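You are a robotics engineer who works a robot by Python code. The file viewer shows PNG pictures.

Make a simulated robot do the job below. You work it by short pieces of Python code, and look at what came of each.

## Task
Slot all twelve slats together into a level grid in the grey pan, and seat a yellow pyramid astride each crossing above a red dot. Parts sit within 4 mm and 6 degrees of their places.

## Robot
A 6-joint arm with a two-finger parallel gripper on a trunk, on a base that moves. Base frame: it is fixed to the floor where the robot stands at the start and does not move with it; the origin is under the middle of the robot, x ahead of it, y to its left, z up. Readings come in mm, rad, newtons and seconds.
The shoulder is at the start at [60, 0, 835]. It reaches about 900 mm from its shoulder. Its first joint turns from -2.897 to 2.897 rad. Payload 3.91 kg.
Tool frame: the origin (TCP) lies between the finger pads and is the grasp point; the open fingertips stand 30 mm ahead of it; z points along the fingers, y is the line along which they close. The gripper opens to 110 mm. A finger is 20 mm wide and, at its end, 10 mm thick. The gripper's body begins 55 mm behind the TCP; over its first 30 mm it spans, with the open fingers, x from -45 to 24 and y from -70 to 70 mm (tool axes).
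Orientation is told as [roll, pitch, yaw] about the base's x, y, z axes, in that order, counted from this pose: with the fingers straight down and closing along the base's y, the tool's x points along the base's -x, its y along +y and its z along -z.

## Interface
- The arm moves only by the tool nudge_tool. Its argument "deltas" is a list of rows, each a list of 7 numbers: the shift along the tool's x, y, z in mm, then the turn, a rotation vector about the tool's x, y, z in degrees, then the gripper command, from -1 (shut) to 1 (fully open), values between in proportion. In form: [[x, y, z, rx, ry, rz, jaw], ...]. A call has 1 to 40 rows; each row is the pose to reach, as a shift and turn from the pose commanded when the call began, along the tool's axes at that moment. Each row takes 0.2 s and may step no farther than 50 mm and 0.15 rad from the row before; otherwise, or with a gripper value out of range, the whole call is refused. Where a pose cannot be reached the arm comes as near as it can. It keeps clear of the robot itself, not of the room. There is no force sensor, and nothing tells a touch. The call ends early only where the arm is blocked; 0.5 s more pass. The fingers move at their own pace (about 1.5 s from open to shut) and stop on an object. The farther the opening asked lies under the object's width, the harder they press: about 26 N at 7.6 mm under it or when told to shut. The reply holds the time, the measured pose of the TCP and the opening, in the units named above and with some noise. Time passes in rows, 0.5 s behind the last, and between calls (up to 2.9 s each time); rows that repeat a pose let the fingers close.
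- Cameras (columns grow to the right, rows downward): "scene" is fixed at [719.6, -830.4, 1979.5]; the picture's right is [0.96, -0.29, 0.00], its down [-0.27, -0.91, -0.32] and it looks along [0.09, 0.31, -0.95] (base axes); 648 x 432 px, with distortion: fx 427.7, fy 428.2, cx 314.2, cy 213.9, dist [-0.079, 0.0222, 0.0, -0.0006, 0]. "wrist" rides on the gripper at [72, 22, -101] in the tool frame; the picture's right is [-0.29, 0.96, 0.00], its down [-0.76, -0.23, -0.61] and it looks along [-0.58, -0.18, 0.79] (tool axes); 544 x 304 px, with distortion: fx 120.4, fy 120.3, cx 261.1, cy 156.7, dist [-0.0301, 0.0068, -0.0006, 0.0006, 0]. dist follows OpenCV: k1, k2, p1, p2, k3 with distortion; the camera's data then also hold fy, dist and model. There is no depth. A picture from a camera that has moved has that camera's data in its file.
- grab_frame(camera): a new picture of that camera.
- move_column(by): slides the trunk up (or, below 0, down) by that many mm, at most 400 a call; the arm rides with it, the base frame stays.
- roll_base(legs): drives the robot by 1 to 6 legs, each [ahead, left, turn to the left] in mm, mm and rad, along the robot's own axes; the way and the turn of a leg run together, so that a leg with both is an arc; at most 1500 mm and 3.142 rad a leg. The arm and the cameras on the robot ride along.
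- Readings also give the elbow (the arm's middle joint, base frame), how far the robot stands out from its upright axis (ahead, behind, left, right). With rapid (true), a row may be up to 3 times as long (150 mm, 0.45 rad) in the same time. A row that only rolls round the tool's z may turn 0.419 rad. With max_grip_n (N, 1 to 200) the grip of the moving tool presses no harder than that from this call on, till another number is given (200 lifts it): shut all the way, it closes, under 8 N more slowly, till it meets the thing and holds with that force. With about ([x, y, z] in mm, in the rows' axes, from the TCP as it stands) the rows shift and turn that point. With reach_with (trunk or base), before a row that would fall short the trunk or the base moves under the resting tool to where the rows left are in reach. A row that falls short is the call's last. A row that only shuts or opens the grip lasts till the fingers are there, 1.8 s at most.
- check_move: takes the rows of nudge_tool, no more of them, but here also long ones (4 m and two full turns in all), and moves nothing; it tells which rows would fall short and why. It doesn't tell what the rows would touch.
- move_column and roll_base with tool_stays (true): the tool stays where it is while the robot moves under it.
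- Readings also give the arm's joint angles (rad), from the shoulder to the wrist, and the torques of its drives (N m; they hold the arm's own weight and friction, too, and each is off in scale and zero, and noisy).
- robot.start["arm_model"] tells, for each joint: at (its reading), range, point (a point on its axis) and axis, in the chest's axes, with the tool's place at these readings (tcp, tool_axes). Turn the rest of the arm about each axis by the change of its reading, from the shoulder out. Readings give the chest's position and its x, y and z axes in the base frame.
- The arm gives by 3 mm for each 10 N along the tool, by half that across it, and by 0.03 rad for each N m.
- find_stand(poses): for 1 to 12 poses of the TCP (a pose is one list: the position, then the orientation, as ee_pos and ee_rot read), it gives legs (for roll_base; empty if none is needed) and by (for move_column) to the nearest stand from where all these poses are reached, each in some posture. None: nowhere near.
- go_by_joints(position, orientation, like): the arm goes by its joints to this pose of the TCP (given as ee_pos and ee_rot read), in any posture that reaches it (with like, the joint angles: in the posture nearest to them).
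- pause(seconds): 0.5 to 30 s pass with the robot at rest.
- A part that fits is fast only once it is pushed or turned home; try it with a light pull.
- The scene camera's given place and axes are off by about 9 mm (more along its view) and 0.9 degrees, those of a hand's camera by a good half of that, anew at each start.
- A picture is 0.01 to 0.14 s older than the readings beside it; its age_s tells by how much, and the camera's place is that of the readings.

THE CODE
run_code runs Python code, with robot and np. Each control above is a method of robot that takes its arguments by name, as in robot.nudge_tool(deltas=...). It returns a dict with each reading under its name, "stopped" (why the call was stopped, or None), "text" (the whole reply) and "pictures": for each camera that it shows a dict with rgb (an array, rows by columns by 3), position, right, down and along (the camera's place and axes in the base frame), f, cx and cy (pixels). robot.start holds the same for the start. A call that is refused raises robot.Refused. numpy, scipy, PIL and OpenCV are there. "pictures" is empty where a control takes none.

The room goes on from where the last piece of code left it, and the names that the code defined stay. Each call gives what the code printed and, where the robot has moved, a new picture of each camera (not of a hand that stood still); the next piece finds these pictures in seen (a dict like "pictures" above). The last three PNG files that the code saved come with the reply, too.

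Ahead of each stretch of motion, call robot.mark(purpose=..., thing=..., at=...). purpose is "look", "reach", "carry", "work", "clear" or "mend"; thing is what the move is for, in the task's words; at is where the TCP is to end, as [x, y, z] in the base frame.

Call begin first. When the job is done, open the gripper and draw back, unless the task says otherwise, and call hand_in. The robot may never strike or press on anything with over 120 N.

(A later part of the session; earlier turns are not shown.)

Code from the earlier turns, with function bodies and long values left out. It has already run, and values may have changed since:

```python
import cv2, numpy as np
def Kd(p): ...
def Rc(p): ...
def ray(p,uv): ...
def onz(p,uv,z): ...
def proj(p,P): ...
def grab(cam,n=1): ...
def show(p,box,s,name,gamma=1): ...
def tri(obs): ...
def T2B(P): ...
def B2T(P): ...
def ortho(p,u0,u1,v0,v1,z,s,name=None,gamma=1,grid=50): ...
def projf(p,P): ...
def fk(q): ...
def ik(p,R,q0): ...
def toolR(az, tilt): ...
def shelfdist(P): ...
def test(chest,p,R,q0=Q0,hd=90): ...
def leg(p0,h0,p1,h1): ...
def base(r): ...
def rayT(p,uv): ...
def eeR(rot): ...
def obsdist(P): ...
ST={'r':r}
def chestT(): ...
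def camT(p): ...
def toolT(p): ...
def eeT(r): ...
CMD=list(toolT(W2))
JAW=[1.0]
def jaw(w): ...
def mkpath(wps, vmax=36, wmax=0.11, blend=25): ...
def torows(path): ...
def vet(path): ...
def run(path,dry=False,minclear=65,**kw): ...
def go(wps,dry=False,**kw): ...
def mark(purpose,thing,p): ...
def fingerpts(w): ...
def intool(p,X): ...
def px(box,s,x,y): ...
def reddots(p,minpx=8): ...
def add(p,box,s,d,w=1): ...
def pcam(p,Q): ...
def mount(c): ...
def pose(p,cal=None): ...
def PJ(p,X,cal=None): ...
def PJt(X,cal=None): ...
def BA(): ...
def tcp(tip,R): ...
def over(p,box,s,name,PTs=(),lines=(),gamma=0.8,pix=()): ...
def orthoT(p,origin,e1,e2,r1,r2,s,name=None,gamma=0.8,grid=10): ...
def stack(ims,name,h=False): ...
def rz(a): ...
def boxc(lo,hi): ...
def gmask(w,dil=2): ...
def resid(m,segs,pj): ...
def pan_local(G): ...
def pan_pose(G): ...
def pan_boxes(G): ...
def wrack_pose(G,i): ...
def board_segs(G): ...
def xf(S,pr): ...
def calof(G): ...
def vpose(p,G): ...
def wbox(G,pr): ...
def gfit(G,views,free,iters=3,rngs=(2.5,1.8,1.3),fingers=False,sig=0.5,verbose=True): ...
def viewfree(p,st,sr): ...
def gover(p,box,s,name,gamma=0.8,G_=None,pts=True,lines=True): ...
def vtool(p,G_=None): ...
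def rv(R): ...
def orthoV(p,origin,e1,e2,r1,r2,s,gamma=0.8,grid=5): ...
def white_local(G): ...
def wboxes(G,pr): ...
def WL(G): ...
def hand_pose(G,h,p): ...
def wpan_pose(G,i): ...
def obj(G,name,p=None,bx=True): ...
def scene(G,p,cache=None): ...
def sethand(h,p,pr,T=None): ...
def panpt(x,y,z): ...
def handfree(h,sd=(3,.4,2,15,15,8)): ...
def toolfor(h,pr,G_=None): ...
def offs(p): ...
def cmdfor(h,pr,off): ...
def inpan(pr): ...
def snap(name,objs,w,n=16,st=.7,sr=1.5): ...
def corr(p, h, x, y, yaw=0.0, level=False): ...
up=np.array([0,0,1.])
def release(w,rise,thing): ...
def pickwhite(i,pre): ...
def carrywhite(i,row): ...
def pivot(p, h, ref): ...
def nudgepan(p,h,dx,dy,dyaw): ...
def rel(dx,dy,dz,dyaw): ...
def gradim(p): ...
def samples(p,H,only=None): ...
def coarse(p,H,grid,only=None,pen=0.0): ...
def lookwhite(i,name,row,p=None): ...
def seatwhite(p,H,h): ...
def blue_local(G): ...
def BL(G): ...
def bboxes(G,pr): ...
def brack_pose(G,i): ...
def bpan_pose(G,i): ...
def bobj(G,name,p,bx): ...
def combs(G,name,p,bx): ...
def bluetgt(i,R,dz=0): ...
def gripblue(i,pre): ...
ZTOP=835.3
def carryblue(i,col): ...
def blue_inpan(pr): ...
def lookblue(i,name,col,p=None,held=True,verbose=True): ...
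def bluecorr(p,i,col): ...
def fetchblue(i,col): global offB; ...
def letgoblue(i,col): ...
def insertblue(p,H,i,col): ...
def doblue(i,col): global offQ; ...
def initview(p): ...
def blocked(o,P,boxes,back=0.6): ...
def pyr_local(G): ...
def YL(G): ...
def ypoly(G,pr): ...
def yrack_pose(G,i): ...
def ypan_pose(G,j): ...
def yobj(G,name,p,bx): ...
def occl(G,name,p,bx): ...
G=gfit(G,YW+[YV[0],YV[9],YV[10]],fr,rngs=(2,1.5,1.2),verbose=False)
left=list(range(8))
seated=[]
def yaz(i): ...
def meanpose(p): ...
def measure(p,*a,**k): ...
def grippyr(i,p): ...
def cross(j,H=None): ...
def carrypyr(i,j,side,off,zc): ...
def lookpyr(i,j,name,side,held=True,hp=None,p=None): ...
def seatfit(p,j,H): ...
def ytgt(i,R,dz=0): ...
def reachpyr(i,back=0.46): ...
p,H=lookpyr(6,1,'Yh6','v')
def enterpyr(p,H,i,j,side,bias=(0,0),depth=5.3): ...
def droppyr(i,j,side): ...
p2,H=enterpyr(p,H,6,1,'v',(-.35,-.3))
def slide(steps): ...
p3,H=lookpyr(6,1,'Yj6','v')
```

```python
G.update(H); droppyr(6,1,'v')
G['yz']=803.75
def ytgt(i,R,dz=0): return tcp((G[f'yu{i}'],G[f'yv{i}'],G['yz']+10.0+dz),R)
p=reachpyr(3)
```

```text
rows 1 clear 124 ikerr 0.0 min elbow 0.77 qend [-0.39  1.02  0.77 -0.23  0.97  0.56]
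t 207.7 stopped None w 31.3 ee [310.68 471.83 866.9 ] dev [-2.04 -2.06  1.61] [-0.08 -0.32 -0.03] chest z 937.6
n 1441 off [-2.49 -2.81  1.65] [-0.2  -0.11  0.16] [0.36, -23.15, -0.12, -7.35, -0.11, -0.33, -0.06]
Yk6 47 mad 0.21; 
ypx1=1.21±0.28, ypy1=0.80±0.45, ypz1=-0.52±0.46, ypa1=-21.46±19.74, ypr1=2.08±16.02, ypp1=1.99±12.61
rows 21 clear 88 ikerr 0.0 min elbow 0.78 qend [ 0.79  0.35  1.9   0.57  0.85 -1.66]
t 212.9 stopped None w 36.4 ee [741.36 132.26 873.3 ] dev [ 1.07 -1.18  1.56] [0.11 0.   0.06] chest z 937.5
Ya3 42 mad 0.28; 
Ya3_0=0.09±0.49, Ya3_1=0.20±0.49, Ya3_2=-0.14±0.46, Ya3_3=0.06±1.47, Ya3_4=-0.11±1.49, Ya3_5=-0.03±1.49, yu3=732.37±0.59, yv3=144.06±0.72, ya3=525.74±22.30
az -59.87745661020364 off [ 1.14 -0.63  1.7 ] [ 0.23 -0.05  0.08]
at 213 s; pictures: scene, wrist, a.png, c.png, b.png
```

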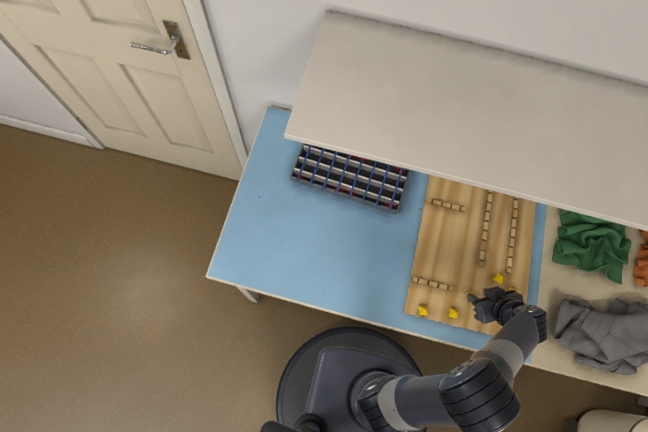

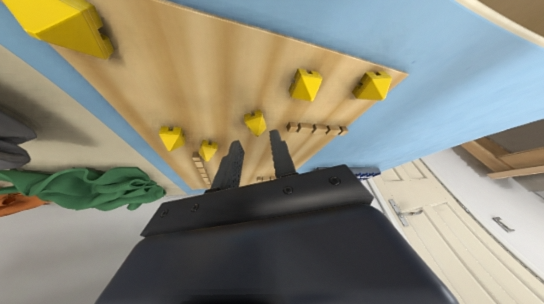

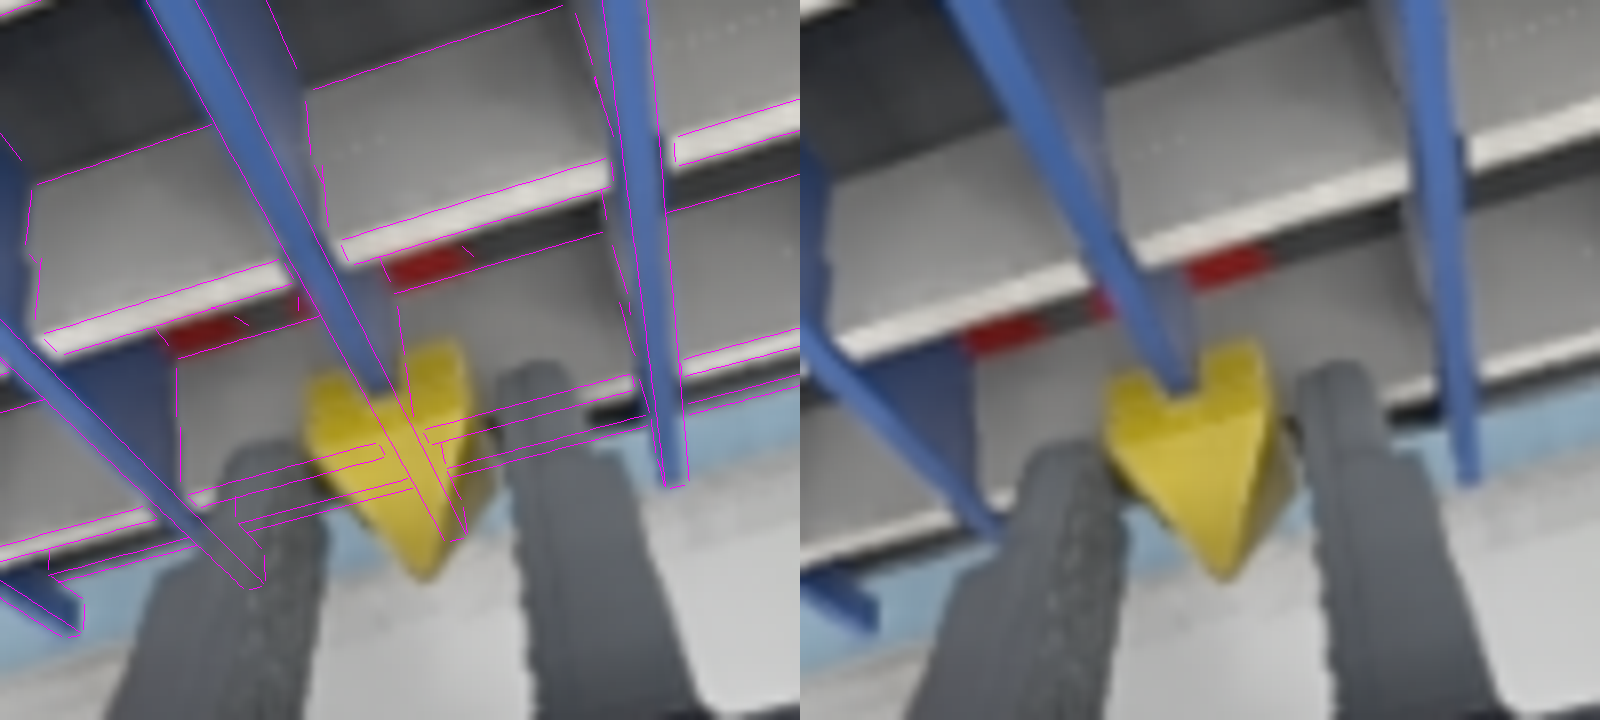

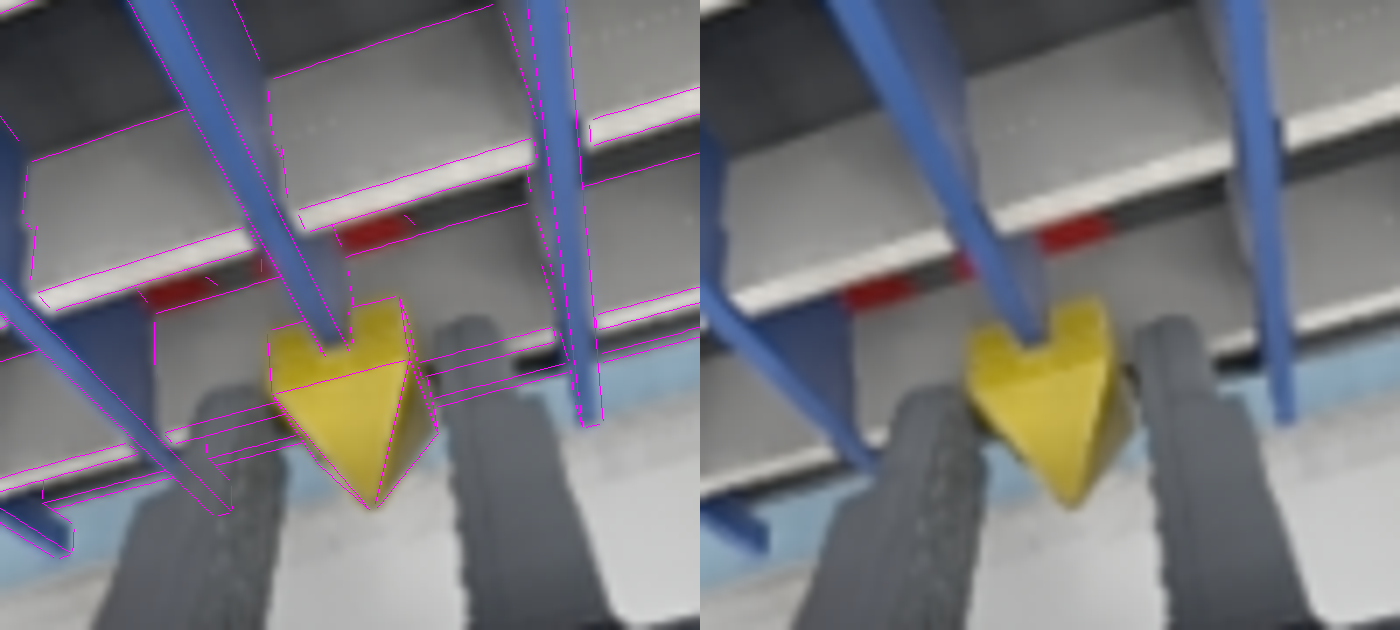

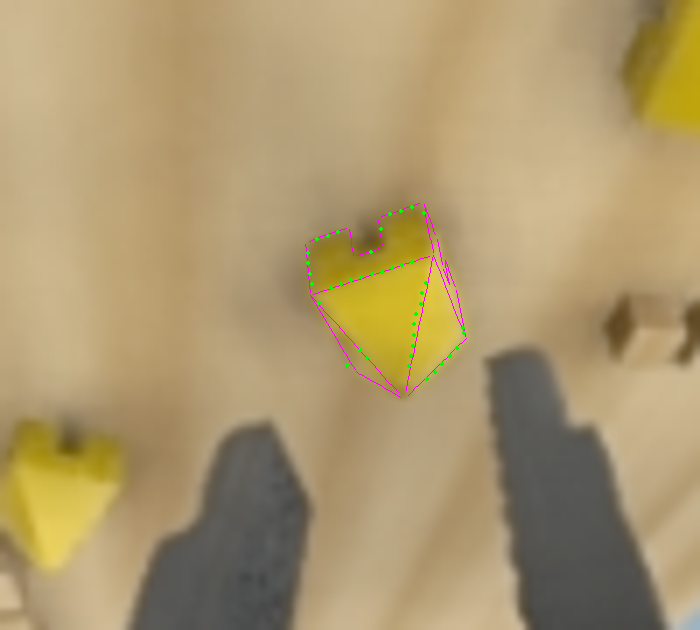

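```python
q=grippyr(3,p)
assert 22.5<ST['r']['width']<24.5
r=carrypyr(3,2,'u',(-1.9,-0.2,1.2),852)
p,H=lookpyr(3,2,'Yh3','u')
```

```text
rows 5 clear 251 ikerr 0.0 min elbow 1.91 qend [ 0.78  0.42  1.93  0.62  0.77 -1.75]
t 214.6 stopped None w 23.7 ee [736.85 133.45 840.3 ] dev [-0.75 -0.27  1.36] [ 0.08  0.05 -0.  ] chest z 937.4
Yg3 31 mad 0.21; 
Yg3_0=0.06±0.48, Yg3_1=0.31±0.48, Yg3_2=-0.50±0.43, Yg3_3=0.06±1.47, Yg3_4=-0.03±1.49, Yg3_5=-0.10±1.49, yu3=731.50±0.57, yv3=144.10±0.75, ya3=523.35±24.99
hand [ 1.11  0.33 -9.8   1.43 -2.37 -1.53] off [-0.5   0.16  1.77]
rows 20 clear 93 ikerr 0.0 min elbow 0.38 qend [-0.14  1.2   0.39  0.43  1.46 -1.39]
t 219.1 stopped None w 23.7 ee [364.35 480.48 875.7 ] dev [-0.82 -0.52  2.12] [-0.07  0.12  0.11] chest z 936.1
Yh3 38 mad 0.33; 
hy3_0=1.32±0.32, hy3_1=0.35±0.18, hy3_2=-9.78±0.15, hy3_3=0.00±5.48, hy3_4=0.46±5.88, hy3_5=-0.10±7.57
crossing [21.11 60.7 ] err [0.37 0.51] z above 3.42 ang [-0.14  1.83  4.88]
n 911 off [-1.81  0.33  2.1 ] [0.02 0.04 0.26] [0.3, -25.24, -0.08, -7.31, 0.57, -0.06, -0.1]
at 219 s; pictures: scene, wrist, a.png
```

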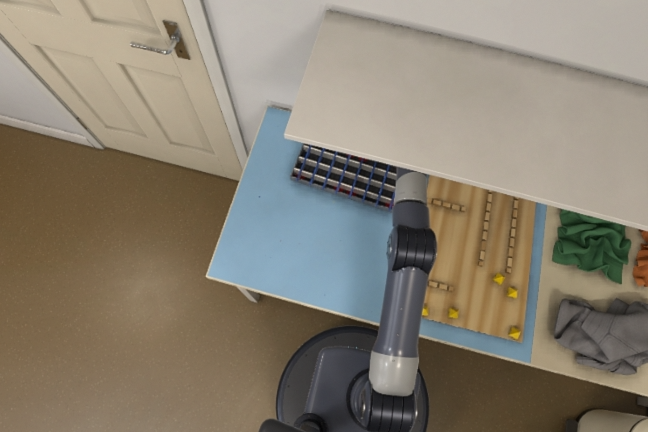

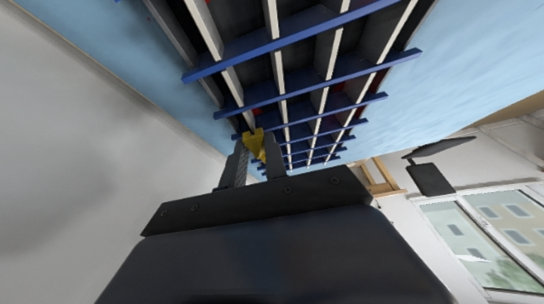

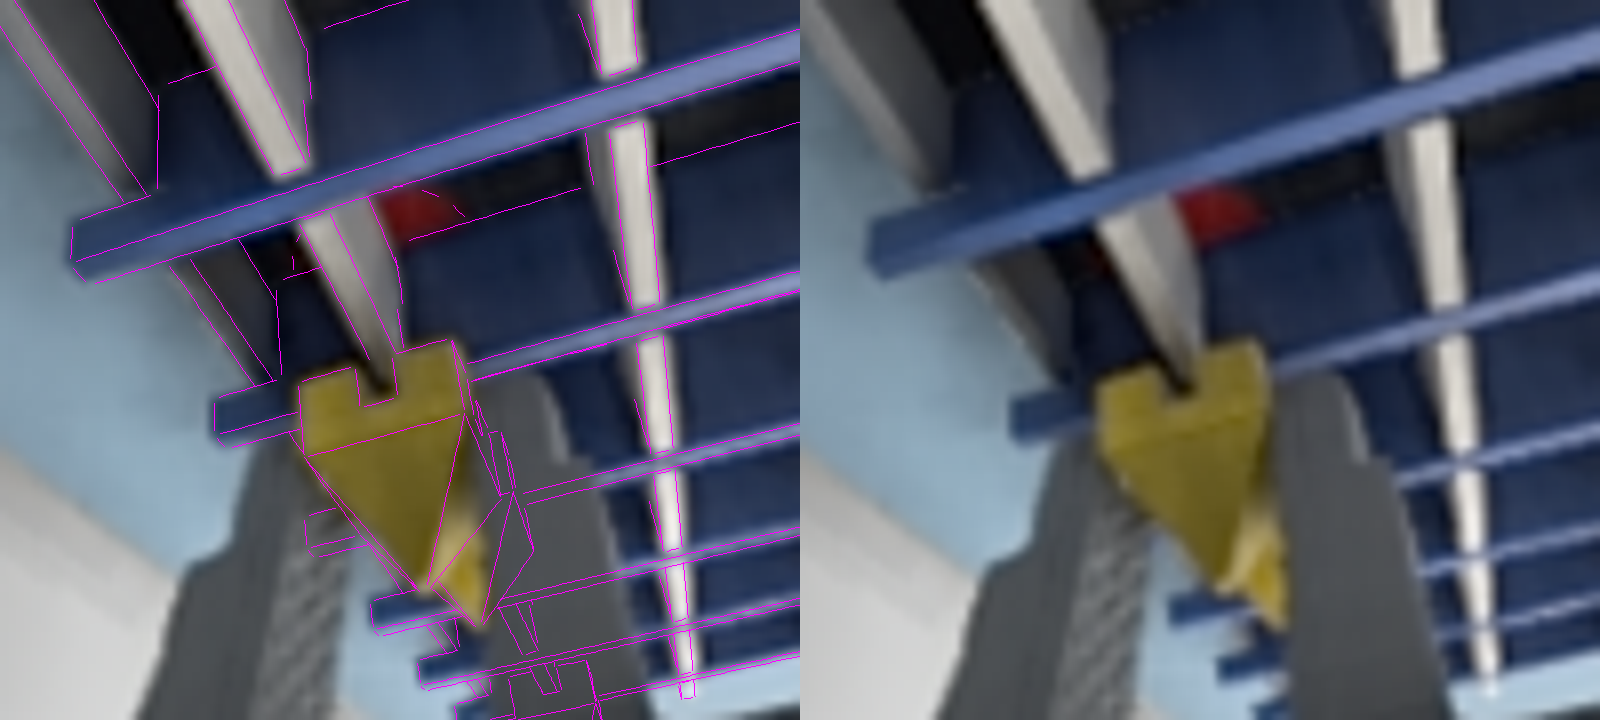

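```python
def depthfor(i,H): return min(4.2+(-H[f'hy{i}_2']-8.47)-0.466*(H[f'hy{i}_0']-0.55)-0.4,6.5)
print(depthfor(3,H))
p2,H=enterpyr(p,H,3,2,'u',(-.3,.35),depthfor(3,H))
if p2['dtq']<1.8 and p2['err'][2]<-2.8: G.update(H); droppyr(3,2,'u')
```

```text
4.7553262059735895
rows 5 clear 140 ikerr 0.0 min elbow 0.41 qend [-0.14  1.2   0.42  0.43  1.44 -1.4 ]
t 221.2 stopped None w 23.7 ee [363.68 480.42 867.8 ] dev [-0.81 -0.47  2.4 ] [0.03 0.11 0.06] chest z 936.1
Yi3 34 mad 0.27; 
hy3_0=1.20±0.33, hy3_1=0.37±0.19, hy3_2=-9.77±0.15, hy3_3=1.49±5.49, hy3_4=0.65±5.90, hy3_5=1.79±7.64
crossing [21.12 60.36] err [ 0.02 -0.83] z above -4.75 ang [2.19 1.49 5.52]
n 931 off [-1.5  -1.29  2.09] [0.07 0.   0.19] [0.09, -24.31, -0.14, -7.73, 0.56, 0.13, -0.03]
torque change 0.93
rows 1 clear 143 ikerr 0.0 min elbow 0.42 qend [-0.14  1.2   0.42  0.43  1.44 -1.4 ]
t 221.7 stopped None w 31.4 ee [363.94 480.   867.2 ] dev [-0.55 -0.9   1.8 ] [-0.08 -0.05 -0.01] chest z 936.1
n 903 off [-1.07 -1.2   2.37] [ 0.02 -0.04  0.23] [0.3, -24.53, 0.01, -7.42, 0.59, 0.01, -0.06]
Yk3 34 mad 0.18; 
ypx2=1.39±0.53, ypy2=0.29±0.27, ypz2=0.23±0.51, ypa2=-1.93±19.97, ypr2=8.47±12.74, ypp2=0.46±17.79
at 222 s; pictures: scene, wrist, a.png, c.png
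```

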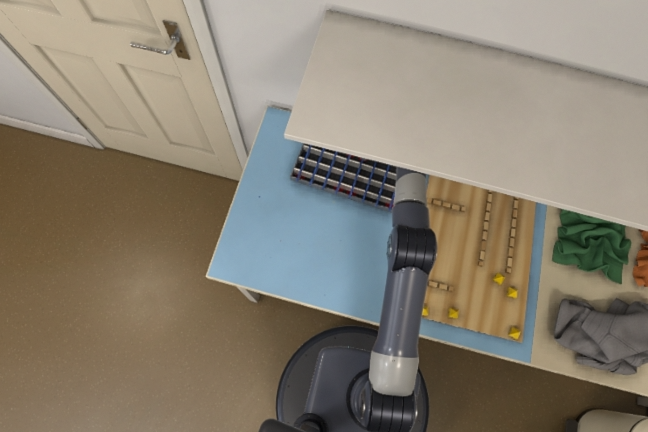

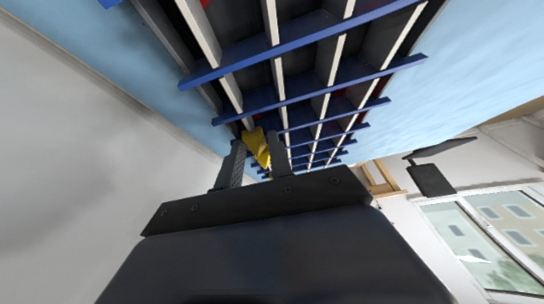

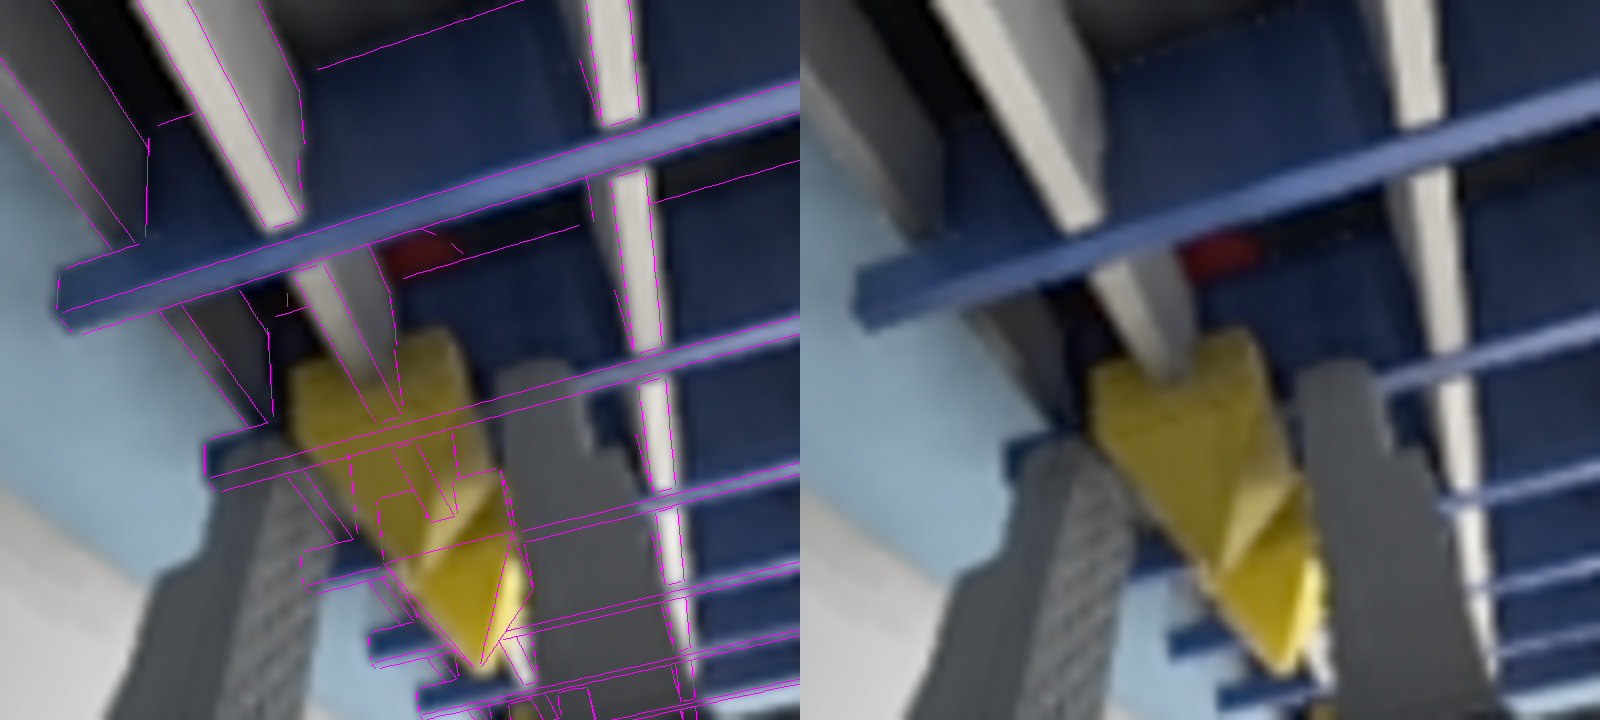

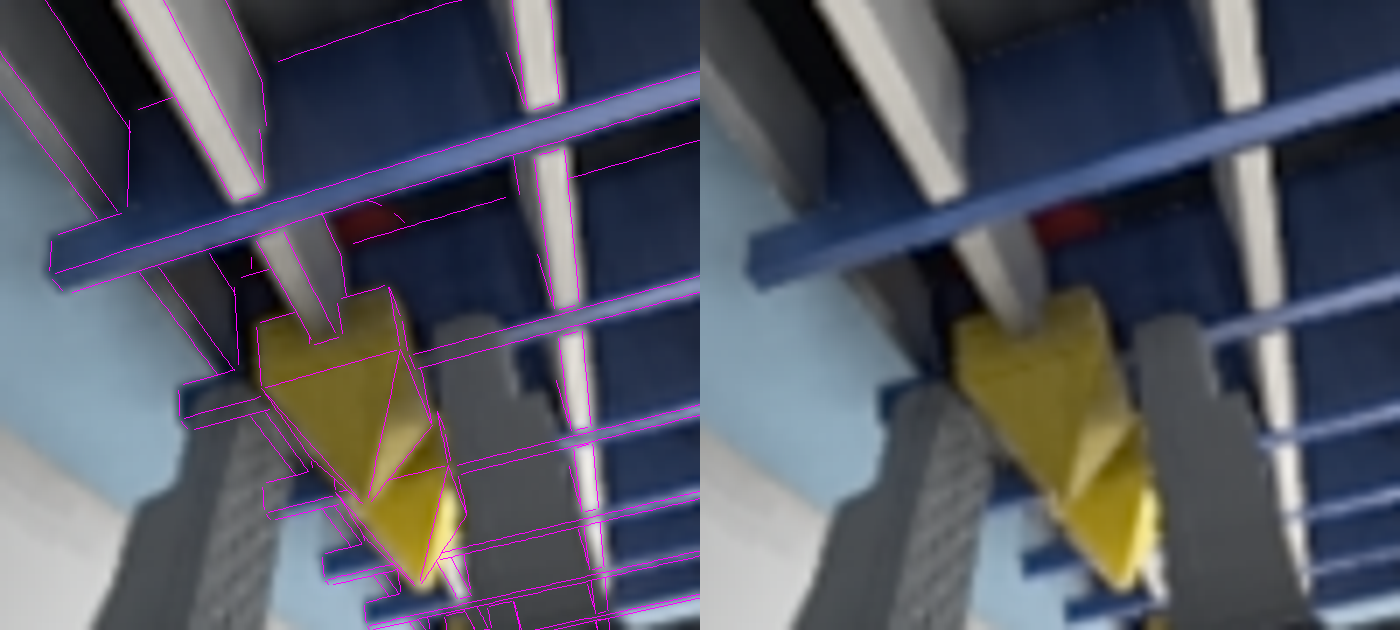

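```python
import inspect
p=reachpyr(4)
```

```text
rows 22 clear 82 ikerr 0.0 min elbow 0.38 qend [ 0.85  0.48  1.69  0.49  0.73 -1.17]
t 227.0 stopped None w 36.5 ee [843.77 167.83 873.1 ] dev [-1.73 -2.35  1.36] [0.1  0.05 0.16] chest z 936.5
Ya4 48 mad 0.19; 
Ya4_0=-0.32±0.49, Ya4_1=-0.16±0.49, Ya4_2=0.50±0.45, Ya4_3=0.08±1.47, Ya4_4=0.09±1.49, Ya4_5=0.03±1.49, yu4=842.57±0.57, yv4=181.28±0.71, ya4=-13.83±17.04
az -90.79215588383596 off [-1.36 -1.43  0.78] [0.13 0.03 0.12]
at 227 s; pictures: scene, wrist, b.png
```

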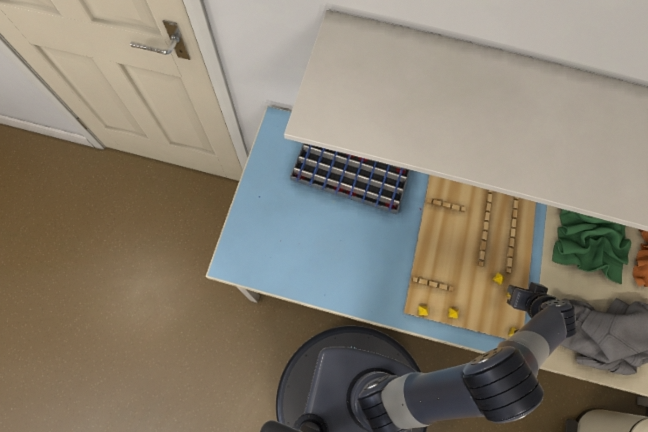

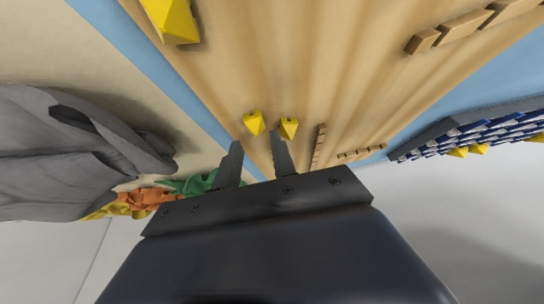

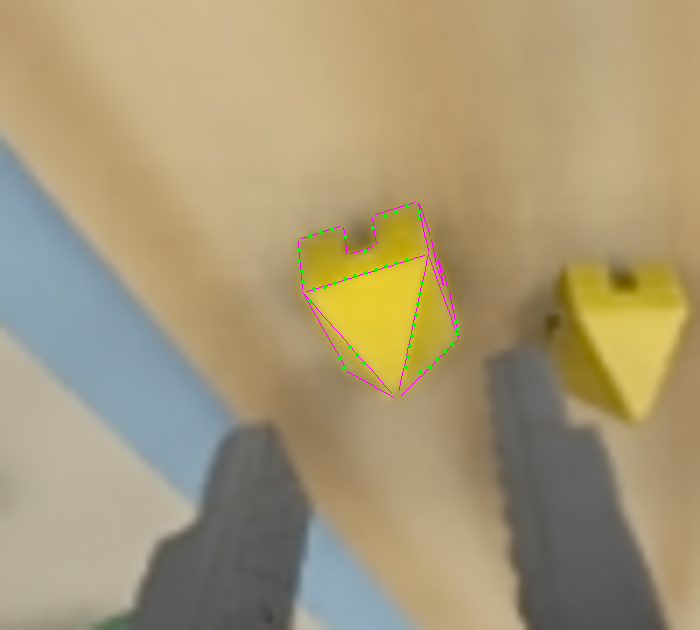

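```python
q=grippyr(4,p); print(ST['r']['width']); assert 22.5<ST['r']['width']<24.5
print([round(G[f'hy4_{k}'],2) for k in range(6)])
print(cross(3), panpt(*cross(3),ZTOP), panpt(*cross(2),ZTOP))
```

```text
rows 5 clear 232 ikerr 0.0 min elbow 1.70 qend [ 0.85  0.54  1.73  0.55  0.65 -1.24]
t 228.9 stopped None w 23.7 ee [840.73 168.17 841.6 ] dev [-3.03 -1.85  1.74] [0.1  0.1  0.25] chest z 936.6
Yg4 37 mad 0.29; 
Yg4_0=-0.49±0.48, Yg4_1=-0.68±0.48, Yg4_2=0.67±0.44, Yg4_3=-0.04±1.47, Yg4_4=-0.11±1.49, Yg4_5=-0.08±1.49, yu4=842.02±0.59, yv4=182.17±0.75, ya4=-18.84±24.32
hand [ 0.01  0.46 -9.92  1.14 -2.71 -8.06] off [-2.3  -0.63  0.96]
23.7
[np.float64(0.01), np.float64(0.46), np.float64(-9.92), np.float64(1.14), np.float64(-2.71), np.float64(-8.06)]
[140.86  60.52] [471.01 472.99 835.3 ] [351.65 481.93 835.3 ]
at 229 s; pictures: scene, wrist, a.png
```

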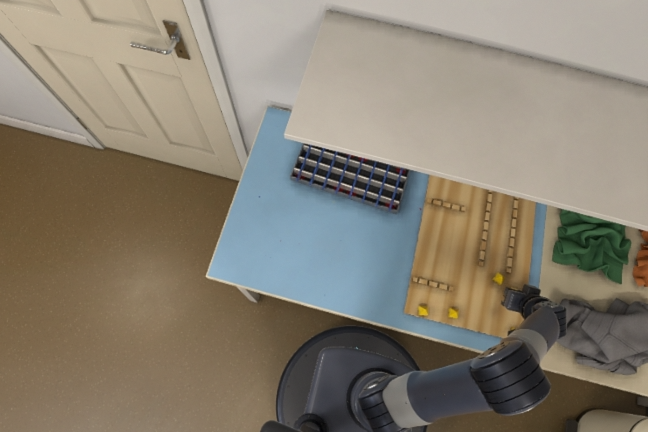

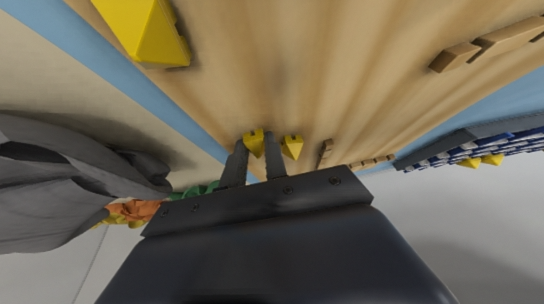

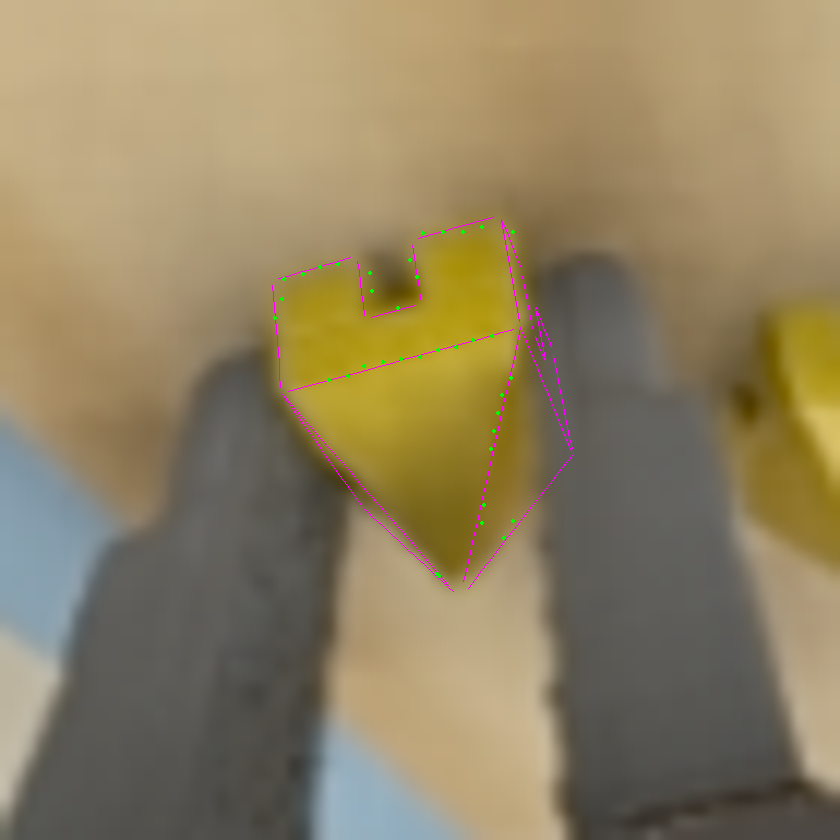

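```python
r=carrypyr(4,3,'v',(-2.8,-0.6,1.5),854)
p,H=lookpyr(4,3,'Yh4','v')
```

```text
rows 19 clear 92 ikerr 0.0 min elbow 1.05 qend [-0.13  0.85  1.06 -0.12  0.81  0.27]
t 233.7 stopped None w 23.6 ee [471.04 460.13 875.7 ] dev [-1.42 -0.83  2.3 ] [-0.13 -0.06 -0.03] chest z 936.9
Yh4 40 mad 0.13; 
hy4_0=-0.17±0.29, hy4_1=0.44±0.17, hy4_2=-9.92±0.15, hy4_3=0.76±5.36, hy4_4=-1.17±5.80, hy4_5=-3.17±7.50
crossing [141.02  60.44] err [-0.73  0.54] z above 1.64 ang [-2.77  2.05  1.52]
n 1148 off [-3.2  -0.21  0.66] [-0.13  0.15  0.13] [0.52, -21.0, -0.19, -7.04, 0.1, -0.36, -0.1]
at 234 s; pictures: scene, wrist, a.png
```

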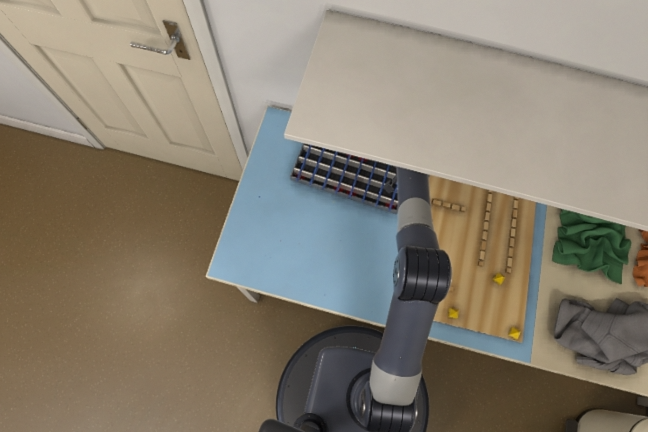

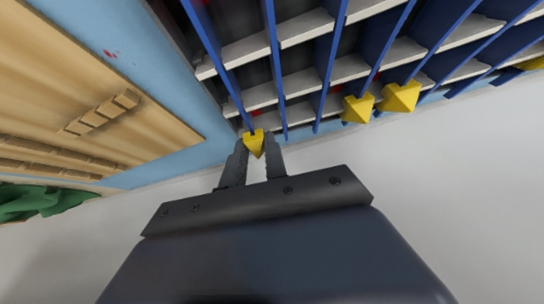

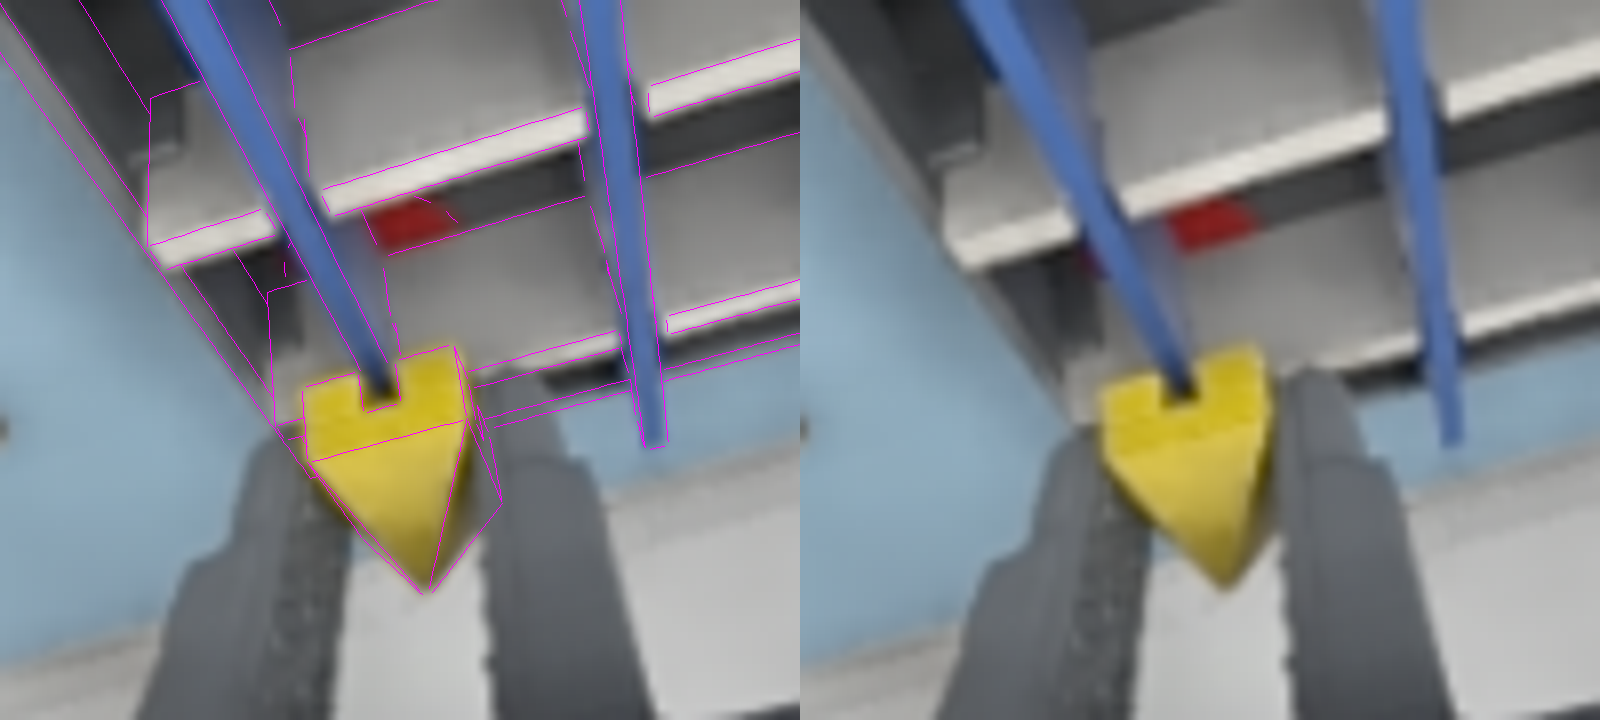

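```python
print(depthfor(4,H))
p2,H=enterpyr(p,H,4,3,'v',(-0.4,0.3),depthfor(4,H))
if p2['dtq']<1.8 and p2['err'][2]<-2.8:
    G.update(H); droppyr(4,3,'v')
print(seated,left)
```

```text
5.582508083467781
rows 5 clear 103 ikerr 0.0 min elbow 1.06 qend [-0.13  0.86  1.07 -0.12  0.79  0.27]
t 235.0 stopped None w 23.6 ee [471.58 458.7  867.4 ] dev [-1.19 -2.    1.22] [-0.19 -0.11 -0.23] chest z 936.8
Yi4 40 mad 0.15; 
hy4_0=-0.07±0.29, hy4_1=0.43±0.17, hy4_2=-9.91±0.15, hy4_3=1.17±5.35, hy4_4=-1.14±5.79, hy4_5=-3.83±7.50
crossing [141.07  61.38] err [ 0.61 -0.78] z above -4.31 ang [-1.86  1.6   0.18]
n 1138 off [-2.15 -0.37  1.93] [-0.08  0.14  0.09] [0.24, -21.23, -0.04, -6.93, -0.03, -0.29, -0.03]
torque change -0.23
rows 1 clear 106 ikerr 0.0 min elbow 1.07 qend [-0.13  0.86  1.07 -0.12  0.79  0.27]
t 235.6 stopped None w 31.2 ee [472.84 459.14 869.2 ] dev [ 0.07 -1.56  3.02] [-0.19 -0.16 -0.08] chest z 936.9
n 1131 off [-1.49 -0.39  1.1 ] [-0.15  0.09  0.1 ] [-0.21, -20.53, -0.05, -7.33, -0.05, -0.3, 0.01]
Yk4 45 mad 0.21; 
ypx3=1.26±0.29, ypy3=1.72±0.45, ypz3=-1.48±0.48, ypa3=-9.33±19.95, ypr3=2.72±16.24, ypp3=8.04±12.71
[0, 1, 2, 3] [0, 1, 2, 5]
at 236 s; pictures: scene, wrist, a.png, c.png
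```

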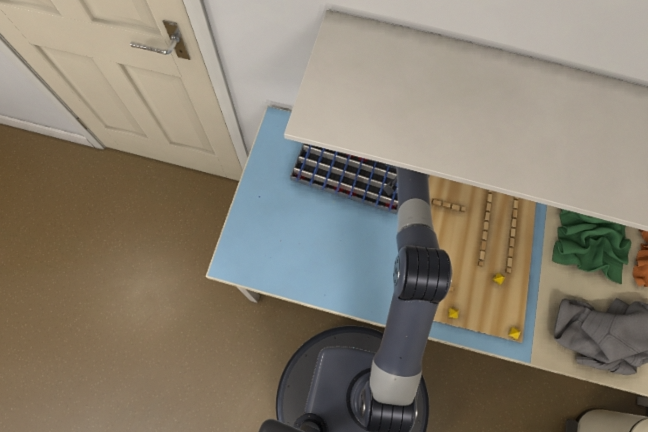

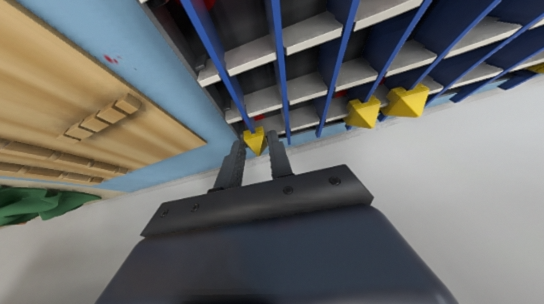

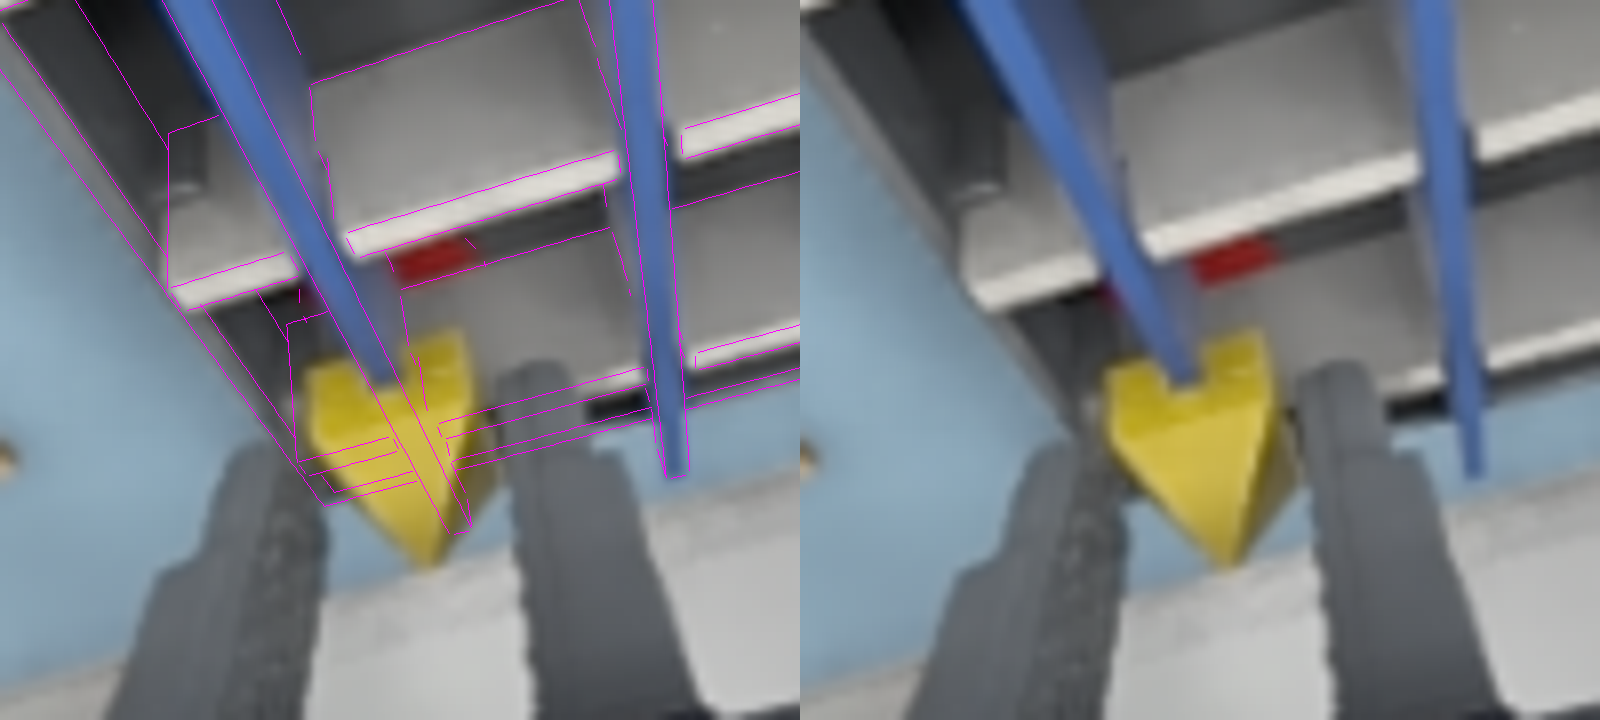

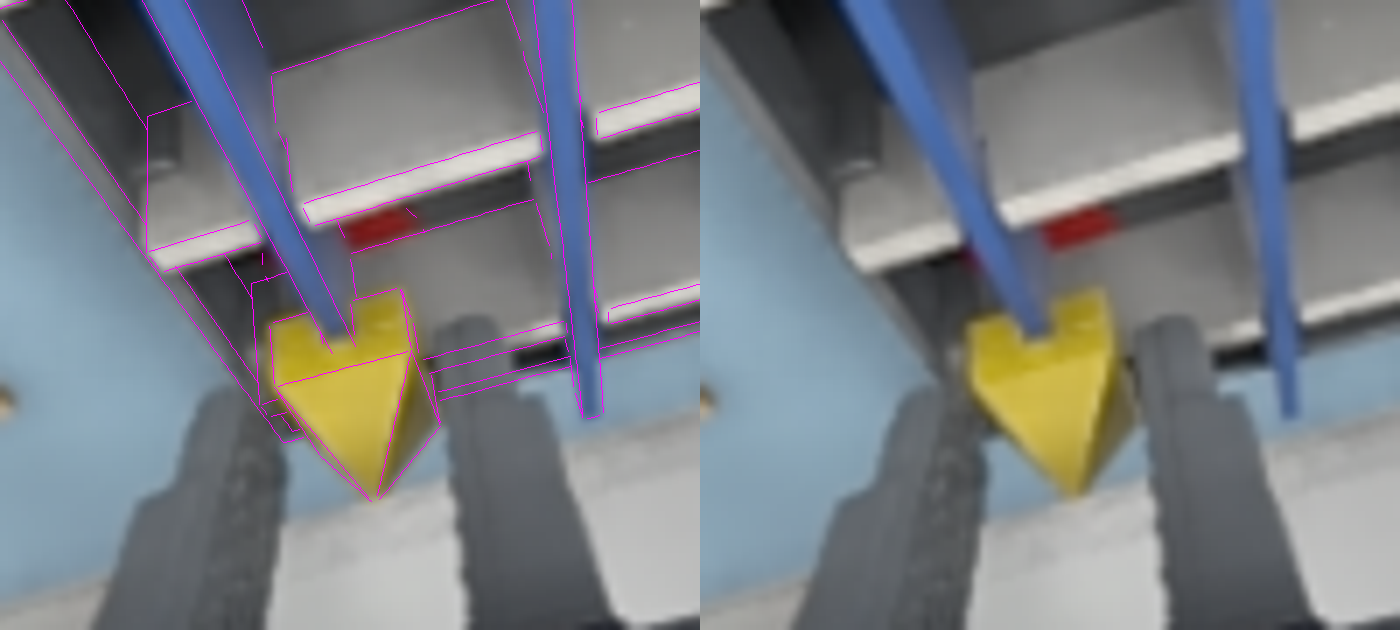

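```python
p=reachpyr(5)
```

```text
rows 17 clear 82 ikerr 0.0 min elbow 1.08 qend [ 0.64  0.43  1.78  0.21  0.52 -0.41]
t 240.2 stopped None w 36.4 ee [796.86 198.19 872.7 ] dev [-1.68 -2.75  0.96] [0.02 0.1  0.07] chest z 937.1
Ya5 45 mad 0.21; 
Ya5_0=0.24±0.49, Ya5_1=-0.84±0.49, Ya5_2=-0.46±0.45, Ya5_3=0.01±1.48, Ya5_4=-0.06±1.48, Ya5_5=-0.04±1.49, yu5=801.56±0.63, yv5=210.61±0.67, ya5=-389.39±20.54
az -112.3103695528695 off [-1.78 -1.22  1.45] [ 0.1  -0.01  0.02]
at 240 s; pictures: scene, wrist, b.png
```

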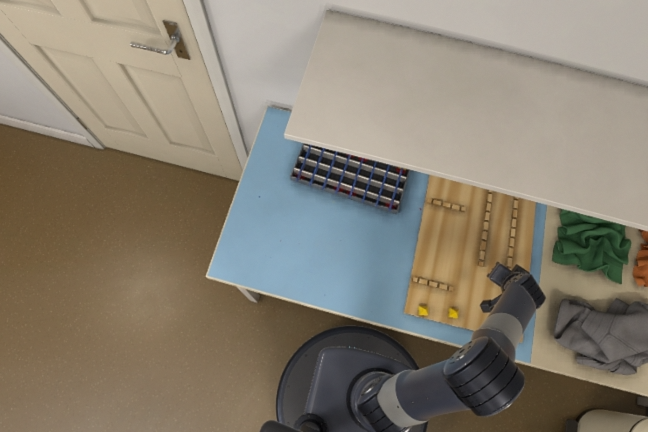

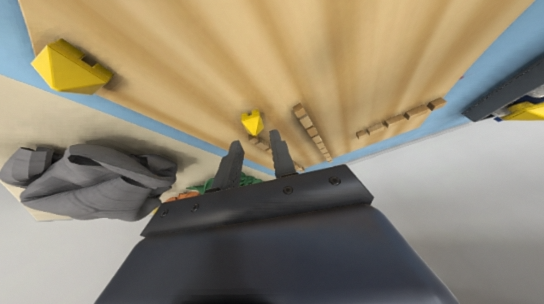

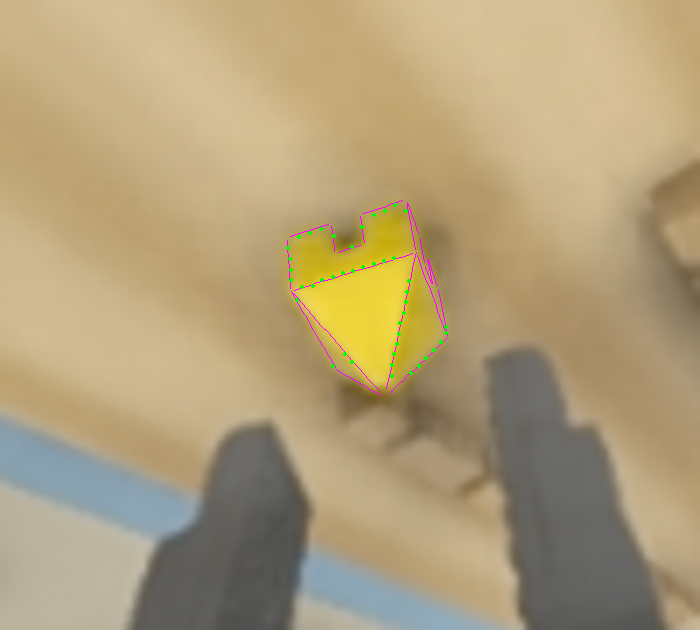

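```python
q=grippyr(5,p); print(ST['r']['width']); assert 22.5<ST['r']['width']<24.5
assert abs(G['hy5_0'])<2.5 and abs(G['hy5_2']+9.8)<1.5
r=carrypyr(5,4,'v',(-3.2,-3.0,1.5),854)
p,H=lookpyr(5,4,'Yh5','v')
```

```text
rows 5 clear 207 ikerr 0.0 min elbow 1.78 qend [ 0.64  0.49  1.81  0.25  0.43 -0.45]
t 241.8 stopped None w 23.4 ee [797.62 199.61 840.7 ] dev [-0.9  -0.5   1.51] [0.02 0.1  0.23] chest z 937.1
Yg5 37 mad 0.18; 
Yg5_0=-0.28±0.48, Yg5_1=0.39±0.48, Yg5_2=-0.84±0.44, Yg5_3=-0.50±1.48, Yg5_4=0.38±1.48, Yg5_5=0.05±1.49, yu5=802.98±0.64, yv5=211.84±0.70, ya5=-385.95±25.11
hand [-0.57  0.35 -9.39  0.19 -0.82 -0.68] off [-0.86 -0.44  1.14]
23.4
rows 24 clear 121 ikerr 0.0 min elbow 0.92 qend [-0.67  0.93  0.92 -0.35  0.99  0.89]
t 247.8 stopped None w 23.2 ee [183.27 361.91 874.9 ] dev [-0.69 -2.01  2.02] [-0.1  -0.1   0.13] chest z 936.8
Yh5 38 mad 0.13; 
hy5_0=-0.78±0.31, hy5_1=0.38±0.17, hy5_2=-9.38±0.15, hy5_3=-0.59±5.43, hy5_4=-0.48±5.87, hy5_5=-0.71±7.57
crossing [-139.98  -59.37] err [0.46 0.23] z above 2.7 ang [-2.93 -2.14  3.25]
n 210 off [-2.77 -2.96  1.73] [-0.17 -0.15  0.22] [0.66, -22.51, -0.1, -7.09, -0.18, -0.13, -0.09]
at 248 s; pictures: scene, wrist, a.png
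```

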